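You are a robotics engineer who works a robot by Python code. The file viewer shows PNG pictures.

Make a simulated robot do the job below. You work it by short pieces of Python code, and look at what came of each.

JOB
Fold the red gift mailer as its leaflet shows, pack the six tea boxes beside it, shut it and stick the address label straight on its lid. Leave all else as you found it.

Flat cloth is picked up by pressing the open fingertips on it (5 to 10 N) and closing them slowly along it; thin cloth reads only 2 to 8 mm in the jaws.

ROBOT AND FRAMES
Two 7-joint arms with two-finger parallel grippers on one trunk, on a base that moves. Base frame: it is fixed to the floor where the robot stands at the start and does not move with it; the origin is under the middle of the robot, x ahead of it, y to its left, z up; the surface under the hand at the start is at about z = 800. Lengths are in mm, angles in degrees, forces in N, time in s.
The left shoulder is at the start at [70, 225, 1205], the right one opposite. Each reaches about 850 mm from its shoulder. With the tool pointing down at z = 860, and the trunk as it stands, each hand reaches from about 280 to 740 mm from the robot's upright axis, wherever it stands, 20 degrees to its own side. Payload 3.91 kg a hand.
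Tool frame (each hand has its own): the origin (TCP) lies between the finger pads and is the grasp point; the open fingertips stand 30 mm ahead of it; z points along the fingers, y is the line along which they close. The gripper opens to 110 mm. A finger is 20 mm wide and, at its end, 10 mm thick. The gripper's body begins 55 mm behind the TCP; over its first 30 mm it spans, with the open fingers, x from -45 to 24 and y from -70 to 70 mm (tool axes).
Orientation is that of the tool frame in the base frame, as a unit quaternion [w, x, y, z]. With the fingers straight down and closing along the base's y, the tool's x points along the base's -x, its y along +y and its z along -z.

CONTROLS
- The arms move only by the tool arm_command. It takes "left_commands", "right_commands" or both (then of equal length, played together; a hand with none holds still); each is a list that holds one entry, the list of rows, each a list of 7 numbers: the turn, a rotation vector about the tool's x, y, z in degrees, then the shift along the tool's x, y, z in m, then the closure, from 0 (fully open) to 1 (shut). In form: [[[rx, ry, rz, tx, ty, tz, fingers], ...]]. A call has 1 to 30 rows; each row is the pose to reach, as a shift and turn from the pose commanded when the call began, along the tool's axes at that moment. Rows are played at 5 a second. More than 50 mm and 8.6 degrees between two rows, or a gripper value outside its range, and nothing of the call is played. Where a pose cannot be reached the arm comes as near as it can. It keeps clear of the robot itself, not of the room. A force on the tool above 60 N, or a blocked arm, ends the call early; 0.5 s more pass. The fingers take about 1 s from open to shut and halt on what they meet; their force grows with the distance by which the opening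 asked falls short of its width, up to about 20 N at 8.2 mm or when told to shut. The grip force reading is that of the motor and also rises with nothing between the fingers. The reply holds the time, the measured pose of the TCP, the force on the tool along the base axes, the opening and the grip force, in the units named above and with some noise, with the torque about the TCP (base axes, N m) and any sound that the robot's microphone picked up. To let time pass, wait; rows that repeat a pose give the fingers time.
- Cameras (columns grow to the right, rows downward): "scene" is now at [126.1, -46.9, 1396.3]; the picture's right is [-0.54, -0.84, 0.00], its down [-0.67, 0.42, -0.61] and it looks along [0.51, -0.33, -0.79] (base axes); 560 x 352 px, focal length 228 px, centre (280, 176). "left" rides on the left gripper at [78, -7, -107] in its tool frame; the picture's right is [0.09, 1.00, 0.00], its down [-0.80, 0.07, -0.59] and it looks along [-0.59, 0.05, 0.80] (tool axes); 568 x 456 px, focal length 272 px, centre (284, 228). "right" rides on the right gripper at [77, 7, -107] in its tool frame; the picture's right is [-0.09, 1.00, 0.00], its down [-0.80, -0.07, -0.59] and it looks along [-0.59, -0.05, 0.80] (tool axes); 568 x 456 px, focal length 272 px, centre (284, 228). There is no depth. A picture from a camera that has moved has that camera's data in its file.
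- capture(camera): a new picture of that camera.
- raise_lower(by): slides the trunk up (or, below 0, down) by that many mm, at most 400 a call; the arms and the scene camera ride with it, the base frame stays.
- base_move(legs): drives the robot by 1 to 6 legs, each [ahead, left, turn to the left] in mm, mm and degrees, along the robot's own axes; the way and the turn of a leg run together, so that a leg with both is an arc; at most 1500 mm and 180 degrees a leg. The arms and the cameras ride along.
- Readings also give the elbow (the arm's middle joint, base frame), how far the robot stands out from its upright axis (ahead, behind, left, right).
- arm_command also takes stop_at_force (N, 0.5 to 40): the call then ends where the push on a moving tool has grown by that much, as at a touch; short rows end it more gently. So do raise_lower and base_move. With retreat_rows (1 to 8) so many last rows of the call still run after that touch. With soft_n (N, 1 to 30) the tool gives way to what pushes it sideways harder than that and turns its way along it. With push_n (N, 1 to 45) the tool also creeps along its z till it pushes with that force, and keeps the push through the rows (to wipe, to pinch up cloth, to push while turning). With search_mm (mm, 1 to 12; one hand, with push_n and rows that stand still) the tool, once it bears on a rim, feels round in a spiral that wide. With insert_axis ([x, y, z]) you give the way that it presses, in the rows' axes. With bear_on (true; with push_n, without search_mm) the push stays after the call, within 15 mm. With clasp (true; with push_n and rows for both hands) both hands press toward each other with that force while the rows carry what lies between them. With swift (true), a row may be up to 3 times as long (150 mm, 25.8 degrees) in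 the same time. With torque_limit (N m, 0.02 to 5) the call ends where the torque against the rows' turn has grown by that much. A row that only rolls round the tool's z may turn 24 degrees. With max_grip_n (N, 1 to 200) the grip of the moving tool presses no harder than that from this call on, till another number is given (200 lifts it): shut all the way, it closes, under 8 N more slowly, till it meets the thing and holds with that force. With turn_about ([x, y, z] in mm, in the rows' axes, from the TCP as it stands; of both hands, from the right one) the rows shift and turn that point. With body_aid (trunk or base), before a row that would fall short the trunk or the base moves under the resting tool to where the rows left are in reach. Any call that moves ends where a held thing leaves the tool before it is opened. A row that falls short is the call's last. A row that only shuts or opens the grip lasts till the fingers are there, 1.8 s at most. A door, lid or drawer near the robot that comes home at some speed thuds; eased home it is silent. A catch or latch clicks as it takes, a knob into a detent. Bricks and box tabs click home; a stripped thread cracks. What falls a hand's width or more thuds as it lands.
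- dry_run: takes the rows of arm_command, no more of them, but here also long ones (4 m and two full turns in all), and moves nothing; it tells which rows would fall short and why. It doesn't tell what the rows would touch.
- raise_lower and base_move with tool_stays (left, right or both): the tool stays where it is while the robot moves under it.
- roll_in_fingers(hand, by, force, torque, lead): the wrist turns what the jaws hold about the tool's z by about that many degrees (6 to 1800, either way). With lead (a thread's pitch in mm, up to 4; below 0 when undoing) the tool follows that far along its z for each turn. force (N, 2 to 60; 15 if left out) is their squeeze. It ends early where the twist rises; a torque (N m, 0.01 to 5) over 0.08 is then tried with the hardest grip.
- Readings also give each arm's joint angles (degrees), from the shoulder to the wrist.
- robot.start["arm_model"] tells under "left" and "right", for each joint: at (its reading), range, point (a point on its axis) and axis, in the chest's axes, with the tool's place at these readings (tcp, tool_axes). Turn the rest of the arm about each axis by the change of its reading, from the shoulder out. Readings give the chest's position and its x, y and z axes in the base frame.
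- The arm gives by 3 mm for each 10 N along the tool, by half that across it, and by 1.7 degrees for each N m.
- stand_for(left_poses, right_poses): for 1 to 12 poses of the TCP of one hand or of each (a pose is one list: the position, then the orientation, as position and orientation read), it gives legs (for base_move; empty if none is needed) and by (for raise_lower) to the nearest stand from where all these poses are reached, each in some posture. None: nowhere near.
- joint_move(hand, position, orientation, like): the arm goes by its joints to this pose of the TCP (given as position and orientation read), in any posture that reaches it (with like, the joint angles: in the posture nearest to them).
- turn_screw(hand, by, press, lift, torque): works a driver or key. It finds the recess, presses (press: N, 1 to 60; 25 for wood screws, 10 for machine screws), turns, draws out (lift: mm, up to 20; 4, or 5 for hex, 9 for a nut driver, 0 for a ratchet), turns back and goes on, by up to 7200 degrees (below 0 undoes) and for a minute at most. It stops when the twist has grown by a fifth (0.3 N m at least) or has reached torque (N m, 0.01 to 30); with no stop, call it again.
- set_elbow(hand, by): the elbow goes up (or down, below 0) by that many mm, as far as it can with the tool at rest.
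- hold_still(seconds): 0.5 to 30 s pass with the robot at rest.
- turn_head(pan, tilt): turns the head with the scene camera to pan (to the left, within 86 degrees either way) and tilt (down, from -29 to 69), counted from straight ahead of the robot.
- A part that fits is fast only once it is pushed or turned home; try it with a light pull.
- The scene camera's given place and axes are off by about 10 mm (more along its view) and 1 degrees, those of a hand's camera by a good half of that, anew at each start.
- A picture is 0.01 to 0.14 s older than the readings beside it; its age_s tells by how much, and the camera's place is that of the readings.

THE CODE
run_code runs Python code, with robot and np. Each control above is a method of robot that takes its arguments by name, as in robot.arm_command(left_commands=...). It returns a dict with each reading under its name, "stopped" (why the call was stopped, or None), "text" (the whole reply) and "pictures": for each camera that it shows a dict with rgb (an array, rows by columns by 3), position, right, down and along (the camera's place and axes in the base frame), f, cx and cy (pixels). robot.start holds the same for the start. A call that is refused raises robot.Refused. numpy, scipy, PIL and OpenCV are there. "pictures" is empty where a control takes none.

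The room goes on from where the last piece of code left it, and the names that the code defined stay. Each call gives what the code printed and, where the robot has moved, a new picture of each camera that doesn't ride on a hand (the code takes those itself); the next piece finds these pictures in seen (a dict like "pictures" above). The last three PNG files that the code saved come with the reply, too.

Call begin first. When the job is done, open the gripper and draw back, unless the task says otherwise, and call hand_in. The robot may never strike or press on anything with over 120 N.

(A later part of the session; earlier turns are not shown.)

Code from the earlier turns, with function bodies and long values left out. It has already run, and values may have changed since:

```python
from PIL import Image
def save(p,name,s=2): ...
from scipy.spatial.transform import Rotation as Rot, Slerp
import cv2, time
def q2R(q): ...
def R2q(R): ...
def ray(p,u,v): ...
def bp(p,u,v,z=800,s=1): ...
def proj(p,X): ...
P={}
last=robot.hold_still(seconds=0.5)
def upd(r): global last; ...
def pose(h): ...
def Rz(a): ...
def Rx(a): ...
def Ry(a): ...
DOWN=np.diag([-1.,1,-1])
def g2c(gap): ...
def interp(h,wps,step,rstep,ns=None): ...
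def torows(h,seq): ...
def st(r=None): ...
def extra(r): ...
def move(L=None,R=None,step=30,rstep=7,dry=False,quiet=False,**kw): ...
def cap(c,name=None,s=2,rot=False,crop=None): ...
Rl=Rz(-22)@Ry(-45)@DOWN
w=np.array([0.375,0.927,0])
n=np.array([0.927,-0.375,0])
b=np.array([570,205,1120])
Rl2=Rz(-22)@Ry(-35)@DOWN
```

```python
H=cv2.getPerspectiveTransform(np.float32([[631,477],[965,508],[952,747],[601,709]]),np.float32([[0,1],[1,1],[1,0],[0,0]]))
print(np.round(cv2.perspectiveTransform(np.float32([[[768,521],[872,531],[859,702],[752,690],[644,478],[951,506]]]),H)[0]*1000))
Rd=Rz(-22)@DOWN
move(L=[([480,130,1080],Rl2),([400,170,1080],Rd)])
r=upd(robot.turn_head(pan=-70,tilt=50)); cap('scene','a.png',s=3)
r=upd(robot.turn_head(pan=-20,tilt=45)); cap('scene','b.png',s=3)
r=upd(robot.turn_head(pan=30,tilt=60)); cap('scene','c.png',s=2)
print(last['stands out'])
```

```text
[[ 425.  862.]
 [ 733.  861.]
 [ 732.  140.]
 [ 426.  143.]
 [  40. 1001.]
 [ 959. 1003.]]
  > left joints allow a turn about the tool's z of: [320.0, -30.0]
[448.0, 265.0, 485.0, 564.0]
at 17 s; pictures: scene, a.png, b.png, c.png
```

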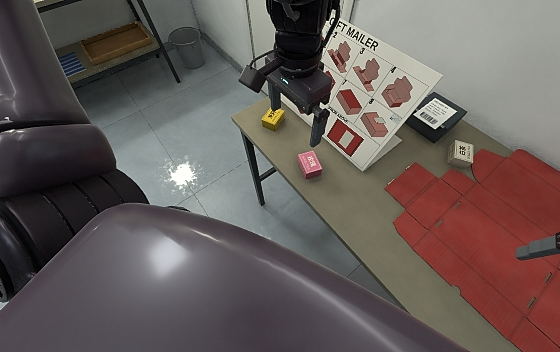

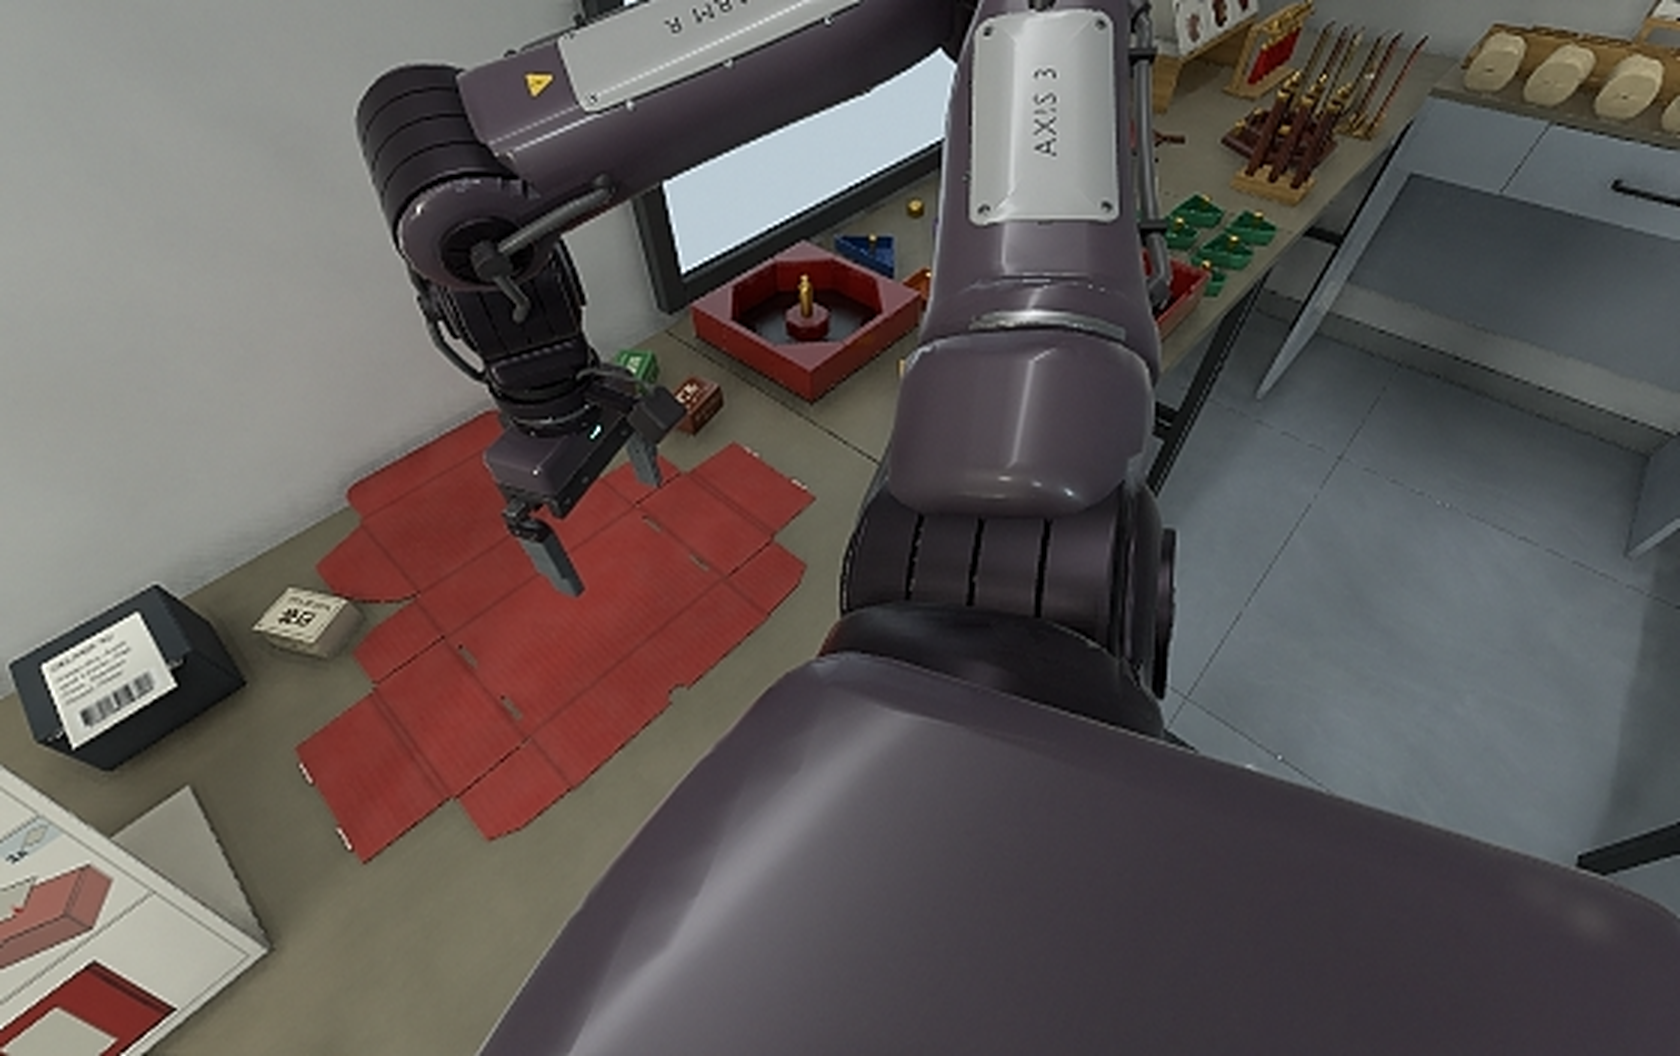

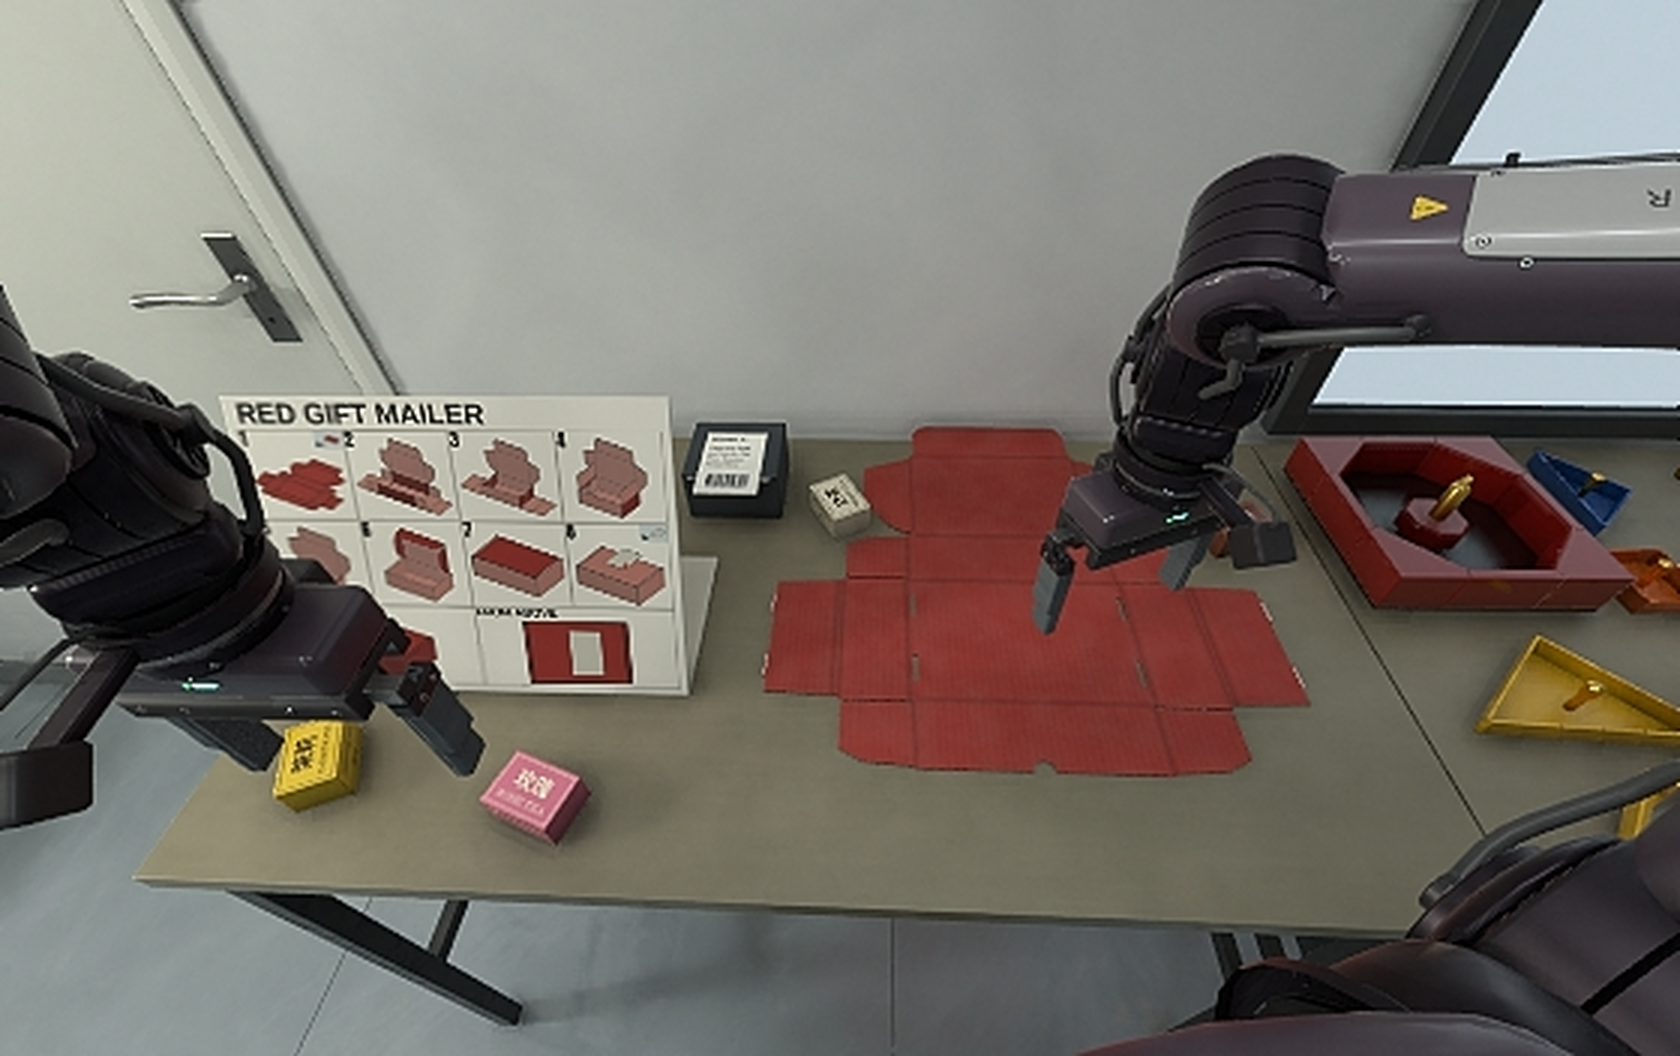

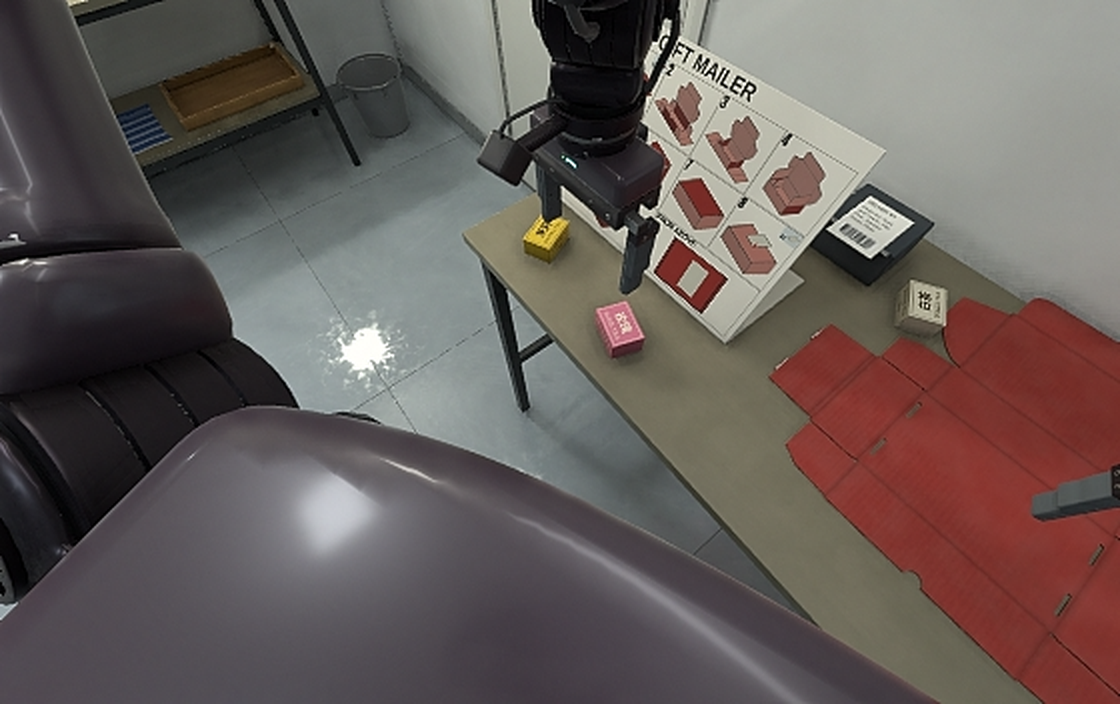

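```python
r=upd(robot.base_move(legs=[[0,0,-22.2],[0,-150,0]])); print(r['text'])
r=upd(robot.turn_head(pan=0,tilt=55)); cap('scene','a.png',s=3)
```

```text
clock: 20.5
left_position: [378.9, -132.6, 1079.9]
left_orientation: [0.001, 0.381, 0.925, 0.0]
left_ft_force: [-0.4, 0.1, -0.9]
left_wrist_torque: [-0.03, -0.01, 0.04]
left_finger_gap: 109.9
left_grip_force: 0.1
left_joint angles: [141.0, 41.2, -120.9, 121.6, -75.2, 33.7, 142.6]
left_elbow: [311.0, 160.4, 1381.2]
right_position: [163.4, -595.9, 1015.1]
right_orientation: [0.0, 0.198, 0.98, 0.002]
right_ft_force: [0.4, -0.2, -1.1]
right_wrist_torque: [-0.01, 0.02, 0.0]
right_finger_gap: 109.9
right_grip_force: 0.1
right_joint angles: [-16.3, 119.7, 17.4, 124.0, -72.1, 22.6, 136.4]
right_elbow: [-118.1, -628.7, 1350.1]
trunk travel left (down, up): [-700.0, 240.0]
robot x, y, heading: [-55.1, -130.7, -22.9]
stands out: [448.0, 265.0, 484.0, 565.0]
chest position: [-52.8, -135.3, 1204.0]
chest axes: [[0.922, -0.3871, -0.0032], [0.3871, 0.922, 0.0009], [0.0026, -0.0021, 1.0]]
head pan, tilt: [30.0, 60.0]
at 22 s; pictures: scene, a.png
```

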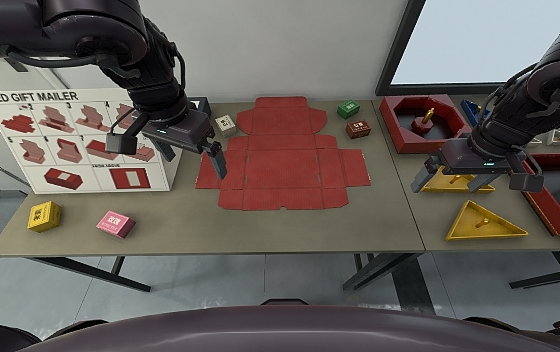

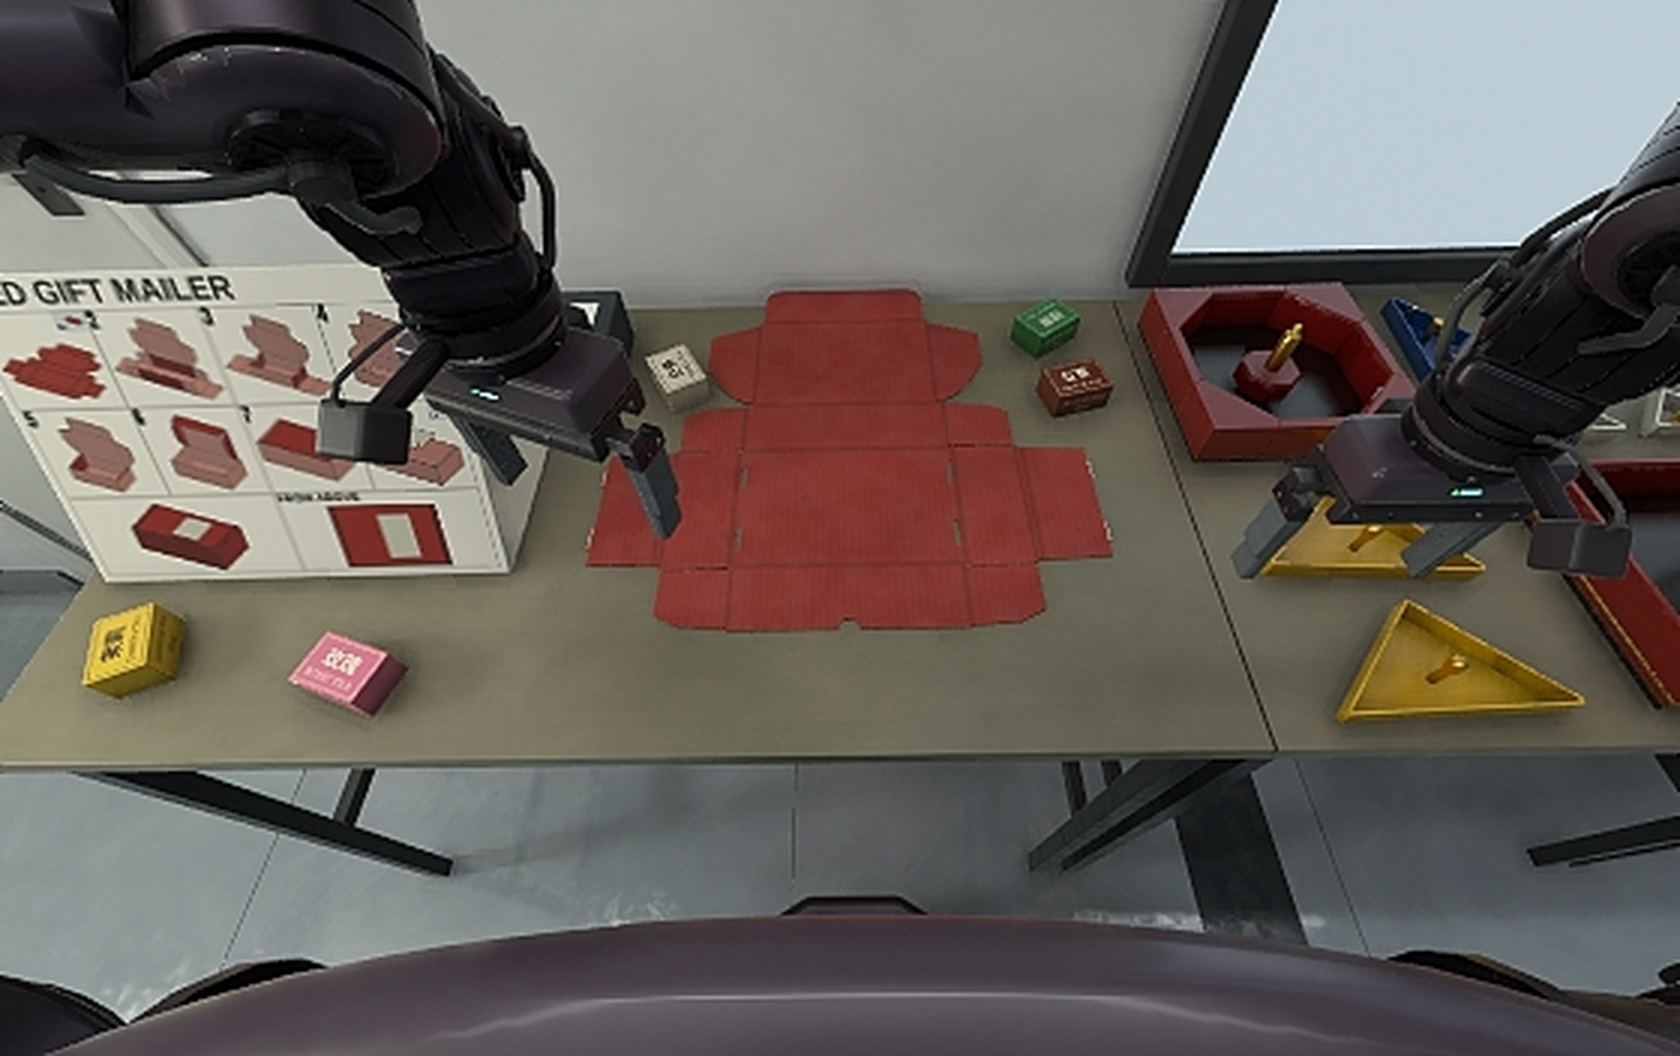

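```python
from scipy.optimize import least_squares
YAW=-22.6; T0=np.array([-55.,-131,0]); RT=Rz(YAW)
def b2t(p): return RT.T@(np.array(p,float)-T0)
def t2b(p): return RT@np.array(p,float)+T0
def pose(h): return b2t(last[h+'_position']), RT.T@q2R(last[h+'_orientation'])
def force(h,mean=False): return RT.T@np.array(last.get(h+'_mean force') if (mean and last.get(h+'_mean force') is not None) else last[h+'_ft_force'])
def st():
    for h in('left','right'):
        p,R=pose(h)
        print(' ',h,p,'z',np.round(R[:,2]*100),'F',force(h,True),'gap',last[h+'_finger_gap'],'gf',last[h+'_grip_force'],'q',np.round(last[h+'_joint angles']))
def cap(c,name=None,s=2,rot=False,crop=None):
    p=dict(robot.capture(camera=c)['pictures'][c])
    p['position']=b2t(p['position'])
    for k in('right','down','along'): p[k]=RT.T@np.array(p[k])
    p['cam']=c
    if c!='scene': p['tool']=pose(c)
    p['raw']={k:np.array(p[k]) for k in('position','right','down','along')}
    if c in CAL:
        Rc=np.stack([p['right'],p['down'],p['along']],1); d=CAL[c]
        p['position']=p['position']+Rc@d[:3]; Rc=Rc@Rot.from_rotvec(np.radians(d[3:6])).as_matrix()
        p['right'],p['down'],p['along']=Rc.T
    P[c]=p
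    if name is not False: show(p,name or c+'.png',s,rot,crop)
    return p
def show(p,name,s=2,rot=False,crop=None):
    a=np.asarray(p['rgb']).astype(np.uint8)
    if crop: a=a[crop[1]:crop[3],crop[0]:crop[2]]
    if rot: a=a[::-1,::-1]
    im=Image.fromarray(a); im.resize((im.width*s,im.height*s),Image.LANCZOS).save(name)
CAL={}
AM=robot.start['arm_model']
def fk_chest(h,q):
    m=AM[h]; R=np.eye(3); t=np.zeros(3); pts=[]
    for i in range(7):
        a=np.array(m['axis'][i]); a=a/np.linalg.norm(a); p=np.array(m['point'][i])
        pts.append(R@p+t)
        Ri=Rot.from_rotvec(a*np.radians(q[i]-m['at'][i])).as_matrix()
        t=R@(p-Ri@p)+t; R=R@Ri
    return R@np.array(m['tcp'])+t, R@np.array(m['tool_axes']).T, np.array(pts)
def chest(): return b2t(last['chest position']), RT.T@np.array(last['chest axes']).T
def fk(h,q,dc=(0,0,0)):
    c,Rc=chest(); c=c+np.array(dc); p,R,pts=fk_chest(h,q); return Rc@p+c,Rc@R,pts@Rc.T+c
for h in('left','right'):
    p,R,pts=fk(h,last[h+'_joint angles']); print(p,pose(h)[0]); print(np.round(R*100),np.round(pose(h)[1]*100)); print(pts)
print(chest())
def iks(h,p,R,n=16,dc=(0,0,0),q0=None):
    rg=np.array(AM[h]['range']); sols=[]; rs=np.random.RandomState(0)
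    for k in range(n):
        qi=rs.uniform(rg[:,0]*.8+rg[:,1]*.2,rg[:,0]*.2+rg[:,1]*.8) if (q0 is None or k>0) else np.clip(q0,rg[:,0]+1,rg[:,1]-1)
        def f(q):
            pp,RR,_=fk(h,q,dc); 
            return np.r_[pp-p,3*np.degrees(Rot.from_matrix(RR.T@R).as_rotvec()),0.5*((q-rg.mean(1))/(rg[:,1]-rg[:,0])*2)**3]
        s=least_squares(f,qi,bounds=(rg[:,0],rg[:,1]),max_nfev=60)
        if np.linalg.norm(s.fun[:6])<2 and not any(np.abs(s.x-x).max()<15 for x in sols): sols.append(s.x)
    return sols
t=time.time()
for h,y in(('left',200),('right',-200)):
    for q in iks(h,np.array([480,y,1000]),DOWN,8): print(h,np.round(q),fk(h,q)[2][3])
print(time.time()-t)
```

```text
[ 397.   167.1 1081.8] [ 401.2  165.8 1079.8]
[[ -93.   38.    1.]
 [  38.   93.   -0.]
 [  -1.   -0. -100.]] [[ -93.   38.    0.]
 [  38.   93.    0.]
 [  -0.    0. -100.]]
[[  69.7  153.7 1204.1]
 [  69.9  223.7 1204. ]
 [ 112.6  283.  1256.7]
 [ 227.5  408.2 1381.8]
 [ 355.3  157.1 1333.9]
 [ 395.8  167.8 1271.8]
 [ 396.1  167.6 1216.8]]
[ 376.  -343.6 1015.3] [ 380.3 -344.8 1015.2]
[[-100.    0.    0.]
 [   0.  100.   -0.]
 [  -0.   -0. -100.]] [[-100.   -0.   -0.]
 [  -0.  100.    0.]
 [   0.    0. -100.]]
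[[  68.8 -156.3 1204.3]
 [  68.6 -226.3 1204.3]
 [  80.9 -304.4 1247.4]
 [ 129.4 -483.7 1347.3]
 [ 354.6 -323.6 1274.6]
 [ 375.6 -343.6 1205.3]
 [ 375.8 -343.6 1150.3]]
(array([   3.7,   -2.7, 1204. ]), array([[ 1.,  0.,  0.],
       [-0.,  1., -0.],
       [-0.,  0.,  1.]]))
left [ 124.   39. -125.  104.  -72.   23.  151.] [ 278.2  398.3 1332.8]
left [-50. 144.  47. 106. -65.  26. 154.] [ 272.4  385.6 1356.5]
right [ 124.   38. -124.  104.  -72.   22.  151.] [ 278.9 -399.4 1331.5]
right [-50. 145.  48. 105. -65.  26. 154.] [ 272.8 -386.3 1356.2]
1.4397358894348145
at 22 s; pictures: none, as the robot has not moved
```

```python
S={}
move(L=[([430,170,1050],DOWN)],R=[([430,-170,1050],DOWN)],quiet=True)
robot.hold_still(seconds=0.5); upd(robot.hold_still(seconds=0.5))
S['l1']=cap('left','a.png',rot=True,s=3,crop=(0,0,568,300)); S['r1']=cap('right','b.png',rot=True,s=3,crop=(0,0,568,300))
move(R=[([690,-130,1080],Ry(-5)@DOWN)],quiet=True); upd(robot.hold_still(seconds=0.5))
S['r2']=cap('right','c.png',rot=True,s=3,crop=(0,0,568,300)); st()
```

```text
off target right 198.1 3.6
  left [ 427.9  170.  1049.2] z [  -0.   -0. -100.] F [-0.2  0.   0.3] gap 109.9 gf 0.1 q [ 134.   40. -122.  117.  -74.   29.  161.]
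  right [ 495.  -158.  1057.7] z [   2.    0. -100.] F [ 0.1 -0.1 -0.1] gap 109.9 gf 0.0 q [-58. 146.  69.  98. -83.  24. 152.]
at 27 s; pictures: scene, a.png, b.png, c.png
```

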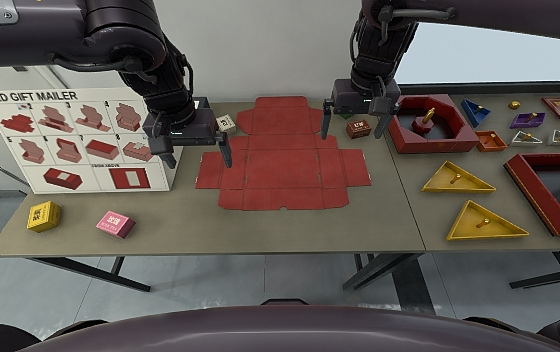

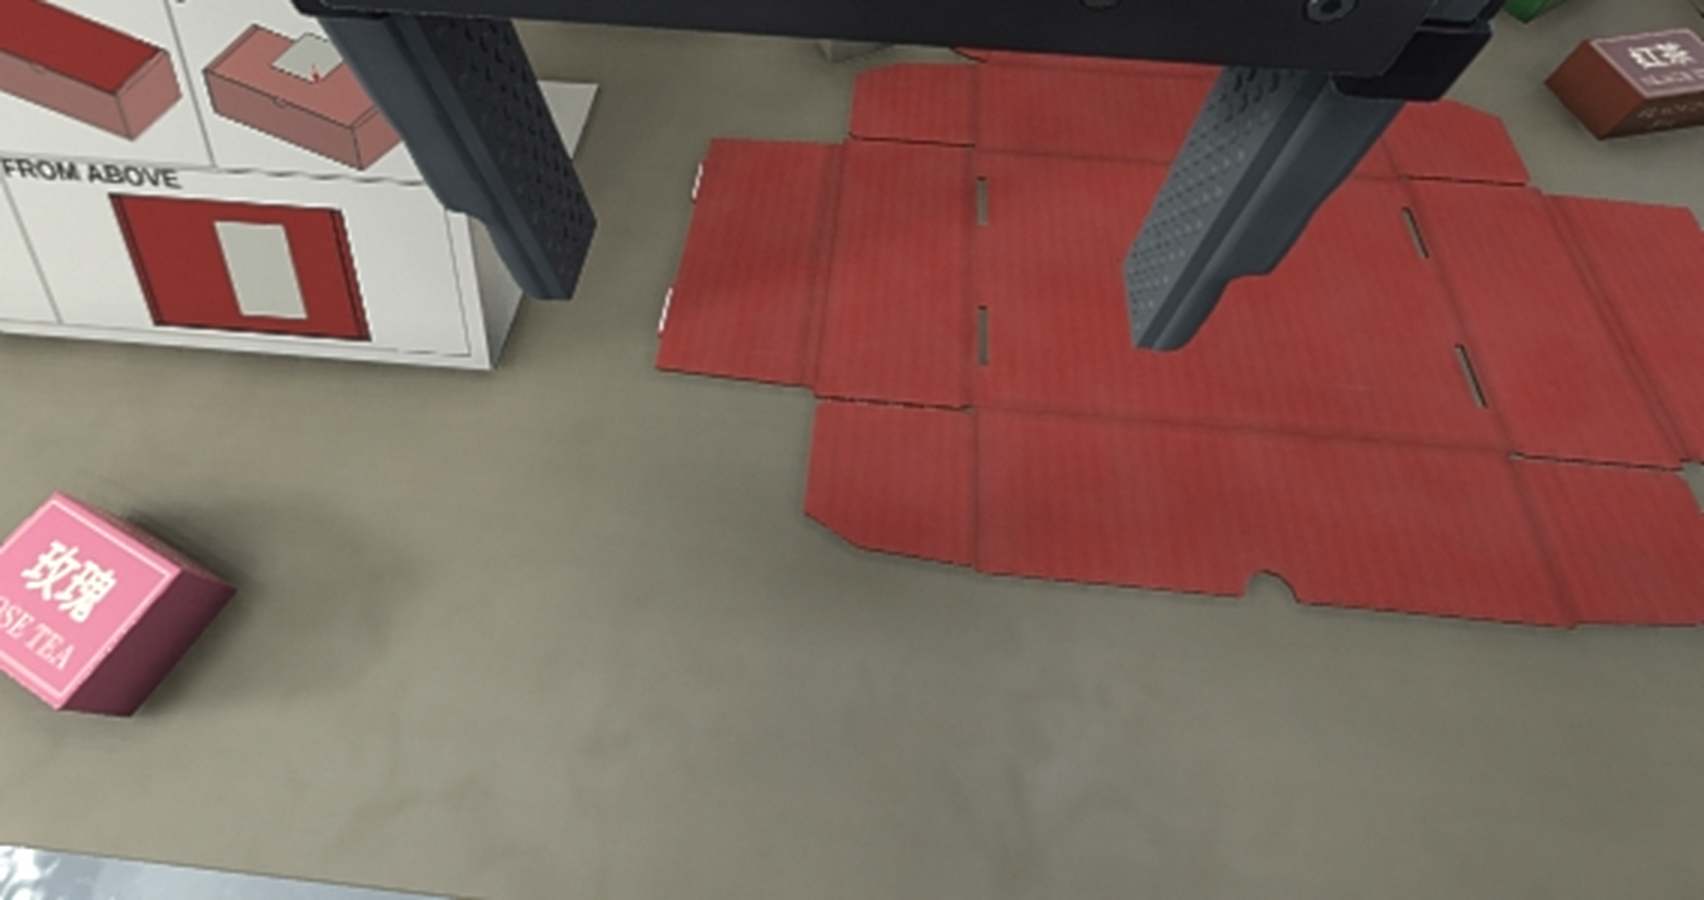

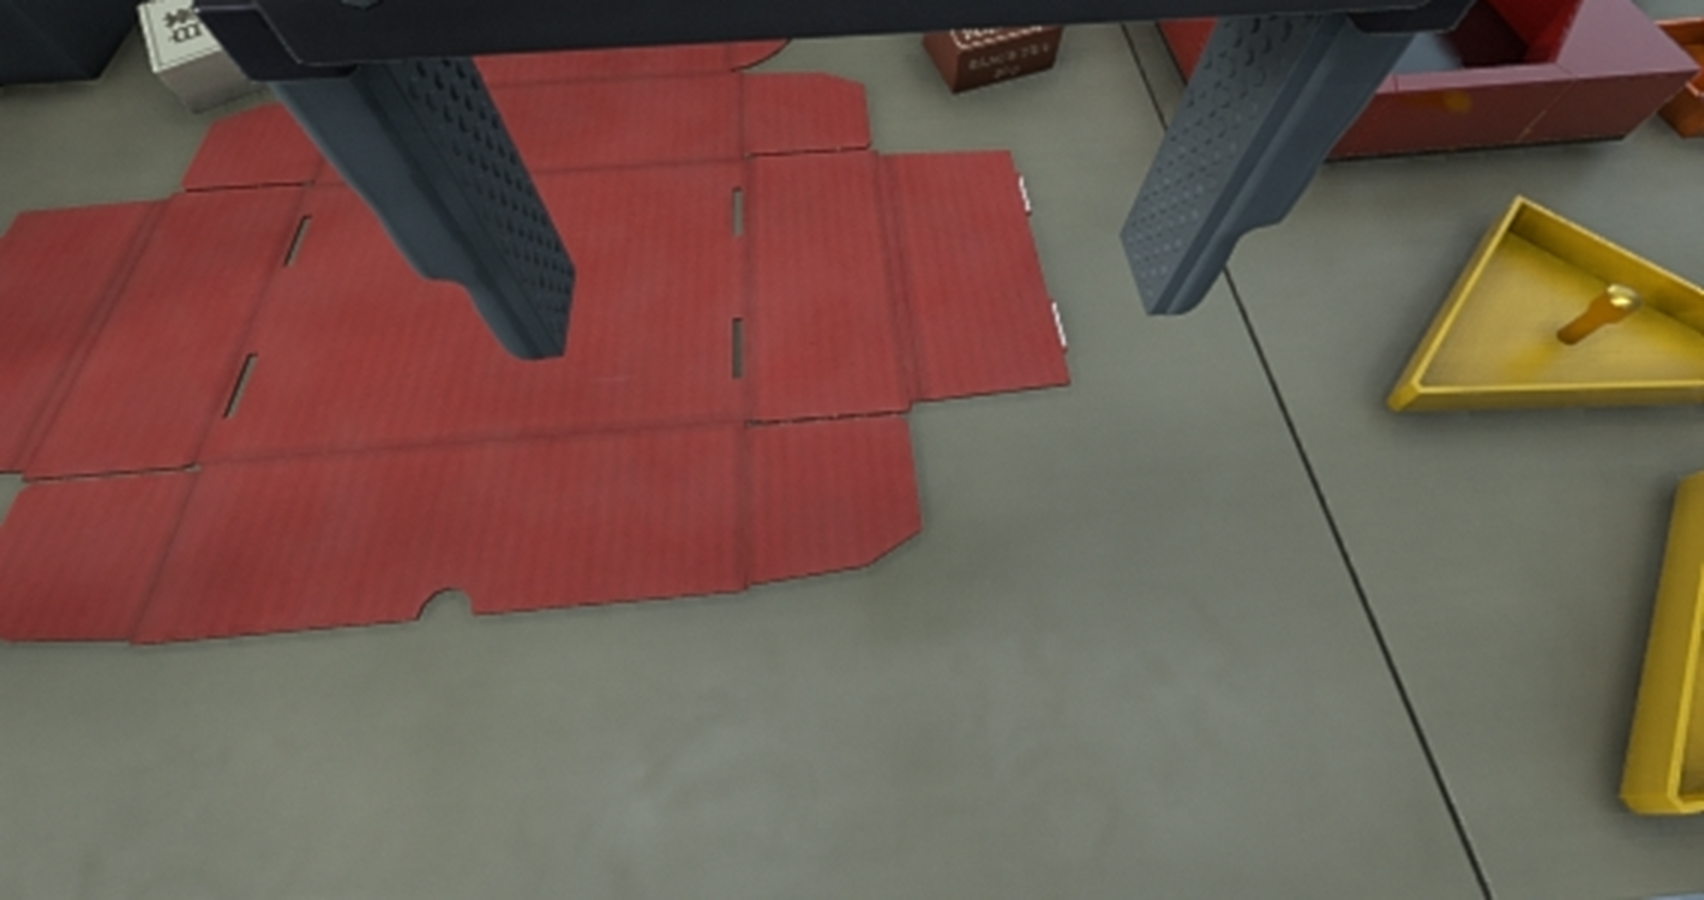

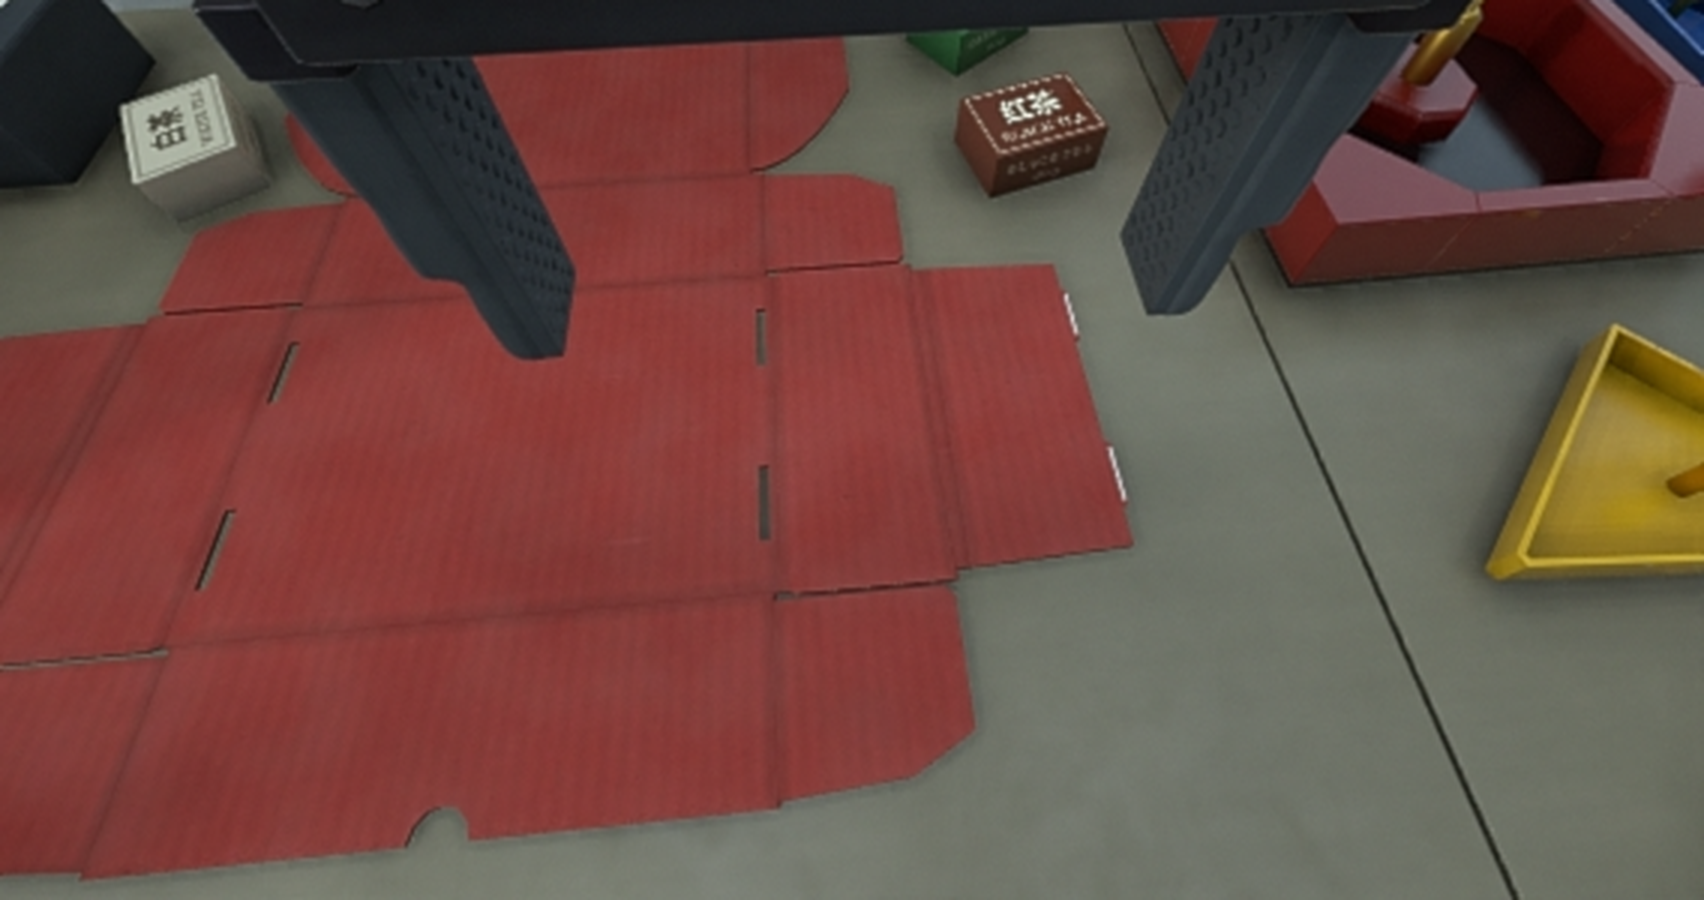

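```python
def extra(r):
    keys=('clock','left_','right_','trunk travel','robot x','stands out','chest','head pan','left joints allow','right joints allow')
    return ' | '.join(l for l in r['text'].split('\n') if not l.startswith(keys) and l.strip())
def jmove(h,p,R,like=None):
    kw={} if like is None else dict(like=[float(x) for x in like])
    r=upd(robot.joint_move(hand=h,position=[float(x) for x in t2b(p)],orientation=R2q(RT@R),**kw)); print(extra(r),r['stopped']); return r
move(R=[([400,-300,1100],DOWN)]); st()
sol=iks('right',np.array([400,-300,1100]),DOWN,8); print(np.round(sol))
q0=np.array(last['right_joint angles']); q1=[s for s in sol if s[0]>50][0]
for t in np.linspace(0,1,9):
    p,R,pts=fk('right',q0+(q1-q0)*t); print(p,pts[3],np.round(R[:,2]*100))
```

```text
off target right 6.7 0.2
  left [ 428.9  169.7 1049.3] z [   0.   -0. -100.] F [-0.1 -0.  -0.3] gap 109.9 gf 0.0 q [ 134.   40. -122.  117.  -74.   28.  161.]
  right [ 402.1 -305.8 1097.3] z [   0.   -0. -100.] F [-0.3 -0.9 -0.3] gap 109.9 gf 0.0 q [-15. 131.  28. 120. -74.  37. 141.]
[[-13. 135.  24. 120. -69.  40. 142.]]
Traceback (most recent call last):
  File "code12", line 10, in <module>
    q0=np.array(last['right_joint angles']); q1=[s for s in sol if s[0]>50][0]
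                                                ~~~~~~~~~~~~~~~~~~~~~~~~~~~^^^
IndexError: list index out of range
at 29 s; pictures: scene
```

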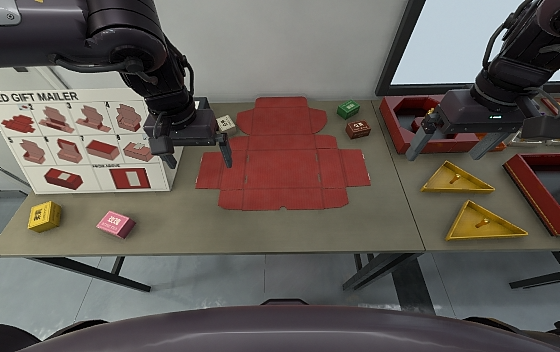

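```python
tp=np.array([470,-260,1080])
sol=iks('right',tp,DOWN,4,q0=np.array([130,40,-122,110,-74,30,150])); print(np.round(sol))
q0=np.array(last['right_joint angles']); q1=[s for s in sol if s[0]>50][0]
for t in np.linspace(0,1,9):
    p,R,pts=fk('right',q0+(q1-q0)*t); print(p,pts[3],np.round(R[:,2]*100))
```

```text
[[ 141.   42. -134.  104.  -77.   33.  141.]
 [ -33.  142.   38.  106.  -69.   37.  144.]]
[ 397.6 -305.1 1098.7] [ 137.5 -446.9 1398.4] [   1.   -0. -100.]
[ 387.8 -366.5 1103.1] [  75.3 -485.3 1358.9] [ 10.  15. -98.]
[ 383.  -381.3 1081.1] [  47.6 -512.  1298.4] [ 16.  35. -92.]
[ 394.  -352.1 1053.9] [  59.3 -525.6 1238.9] [ 16.  52. -84.]
[ 412.7 -294.8 1038. ] [ 102.9 -525.6 1201.3] [  9.  63. -77.]
[ 426.7 -234.7 1034.2] [ 161.  -513.1 1199.4] [ -2.  64. -77.]
[ 435.5 -198.  1035.4] [ 212.  -489.6 1235.4] [-10.  52. -85.]
[ 448.9 -204.4 1044.4] [ 236.9 -457.4 1300.3] [-10.  30. -95.]
[ 470. -260. 1080.] [ 224.  -418.7 1377.2] [  -0.   -0. -100.]
at 29 s; pictures: none, as the robot has not moved
```

```python
jmove('right',tp,DOWN,q1); st()
move(R=[([690,-130,1060],Ry(-5)@DOWN)]); upd(robot.hold_still(seconds=0.5))
S['r3']=cap('right','a.png',rot=True,s=3,crop=(0,0,568,300)); st()
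move(R=[([720,-20,1030],Rz(60)@Ry(-15)@DOWN)],dry=True)
```

```text
None
  left [ 429.4  170.  1049. ] z [  -0.   -0. -100.] F [-0.5 -0.1 -1. ] gap 109.9 gf 0.1 q [ 135.   40. -122.  117.  -74.   29.  161.]
  right [ 469.2 -260.3 1080.8] z [  -0.    0. -100.] F [-0.3 -0.3  0.7] gap 109.9 gf 0.1 q [ 143.   42. -135.  106.  -76.   34.  142.]
  > right hand out of reach, approached as far as the arm can: row 9 (row 9: joint 3 at its end (1 is at the shoulder); short by 15.0 mm and 0.0 degrees)
  off target right 8.2 0.4
  left [ 428.9  171.4 1049.6] z [  -0.   -0. -100.] F [0.4 0.2 0.1] gap 109.9 gf 0.1 q [ 135.   40. -122.  117.  -74.   28.  162.]
  right [ 682.3 -132.6 1061. ] z [   8.   -0. -100.] F [ 0.1  0.  -0.2] gap 109.9 gf 0.1 q [ 110.   -7. -142.   27.  -77.   54.  123.]
right hand would fall short: row 9 (row 9: joint 3 at its end (1 is at the shoulder); short by 7.0 mm and 3.0 degrees; another posture of the arm reaches the last pose; with body_aid the robot looks for a place from which the rows are in reach)
at 39 s; pictures: scene, a.png
```

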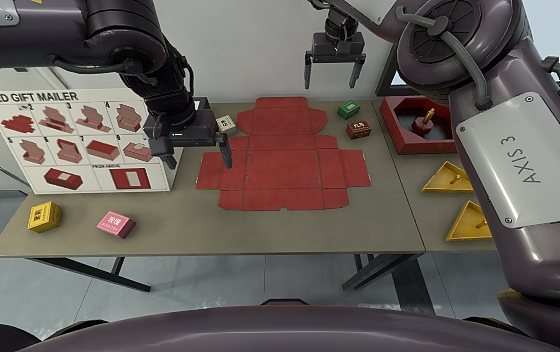

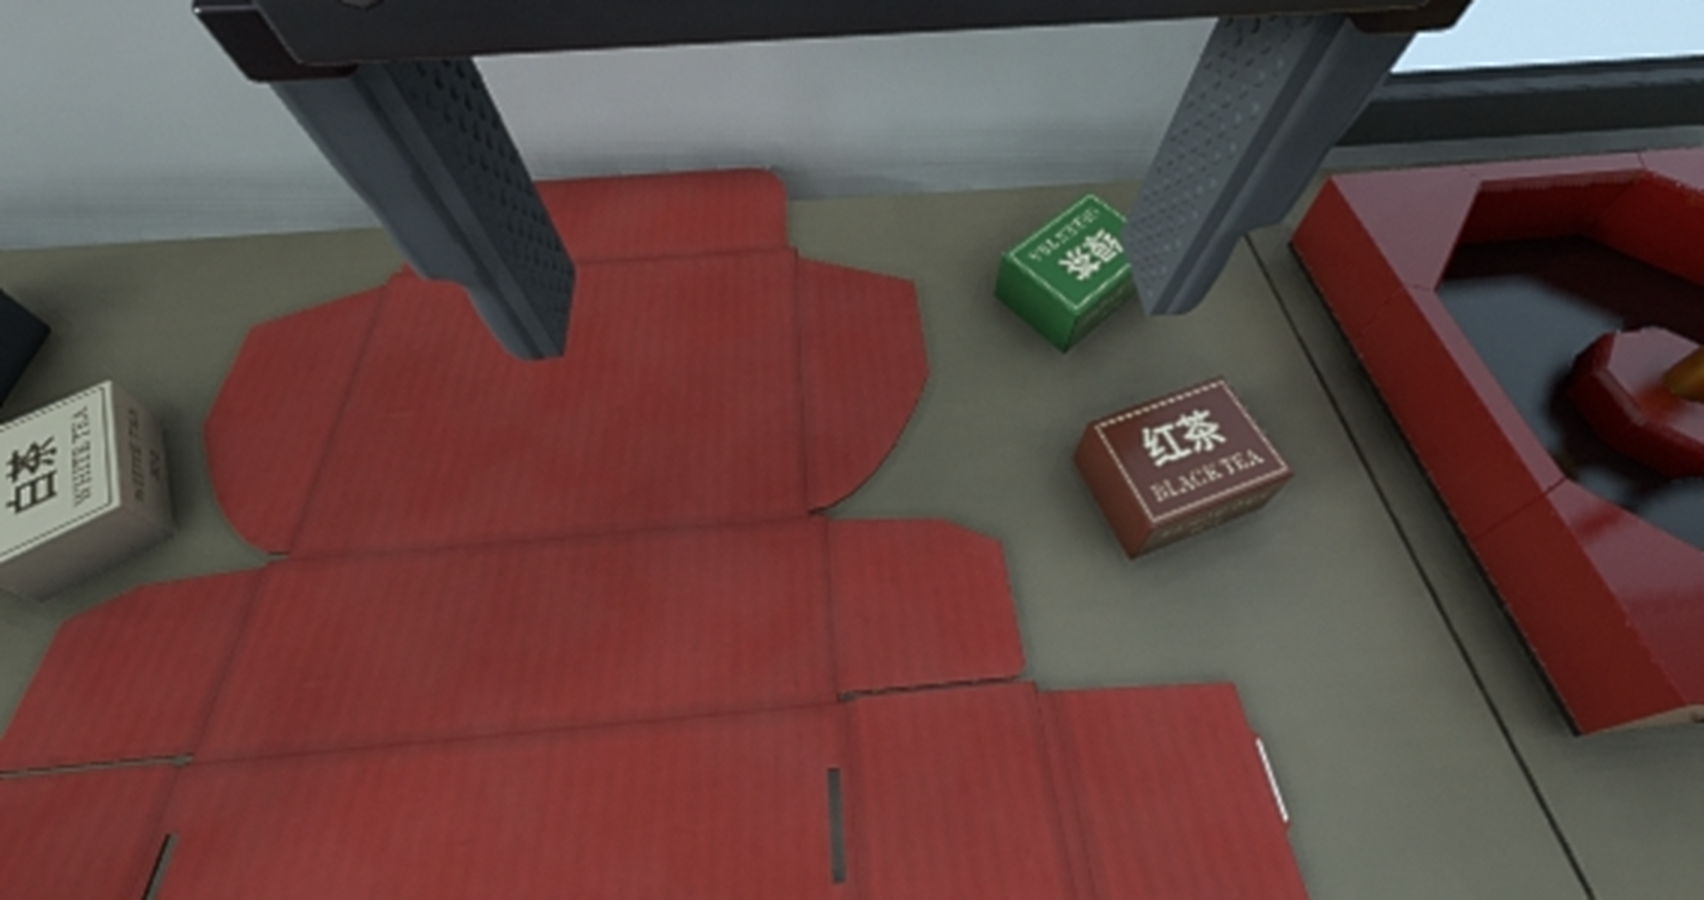

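```python
def settle(t=0.5): return upd(robot.hold_still(seconds=t))
move(R=[([560,-170,980],Rz(35)@DOWN)]); settle(); S['r4']=cap('right',False)
move(R=[([520,-120,960],Rz(-25)@DOWN)]); settle(); S['r5']=cap('right',False)
move(R=[([600,-130,980],Rz(80)@DOWN)]); settle(); S['r6']=cap('right',False)
move(R=[([470,-120,900],DOWN)]); settle(); S['r7']=cap('right',False)
move(R=[([380,-120,850],DOWN,1.0),(None,None,1.0)]); st()
def touch(h,d,dist,f=3,step=2):
    p,R=pose(h); d=np.array(d,float); d/=np.linalg.norm(d)
    r=move(**{h[0].upper():[(p+d*dist,R)]},step=step,stop_at_force=f,quiet=True)
    settle(); print('touch',pose(h)[0],force(h,True)); return r
touch('right',[0,0,-1],30)
move(R=[([380,-120,850],DOWN),([560,-80,850],DOWN)])
touch('right',[0,0,-1],30); cap('right','a.png',rot=True,s=3,crop=(0,0,568,300))
move(R=[([560,-80,880],DOWN)])
```

```text
off target right 5.5 0.4
  off target right 3.7 0.4
  left [ 428.8  171.1 1049.7] z [  -0.   -0. -100.] F [ 0.6 -0.5  0.4] gap 109.9 gf 0.1 q [ 135.   40. -122.  117.  -74.   29.  161.]
  right [ 377.9 -122.9  849.6] z [  -1.    0. -100.] F [-0.2 -0.2 -0.4] gap 0.0 gf 14.2 q [  96.   35. -115.  117.  -68.   -5.  170.]
  STOP: stopped in row 12 (right hand): the force on the tool changed by as much as was asked; the commanded pose now lies on the row's line, as far along as the tool got
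touch [ 379.4 -122.3  829.9] [0.2 0.2 0.5]
  off target right 4.8 0.2
  STOP: stopped in row 12 (right hand): the force on the tool changed by as much as was asked; the commanded pose now lies on the row's line, as far along as the tool got
touch [559.9 -79.3 833.3] [0.3 0.2 0.1]
at 62 s; pictures: scene, a.png
```

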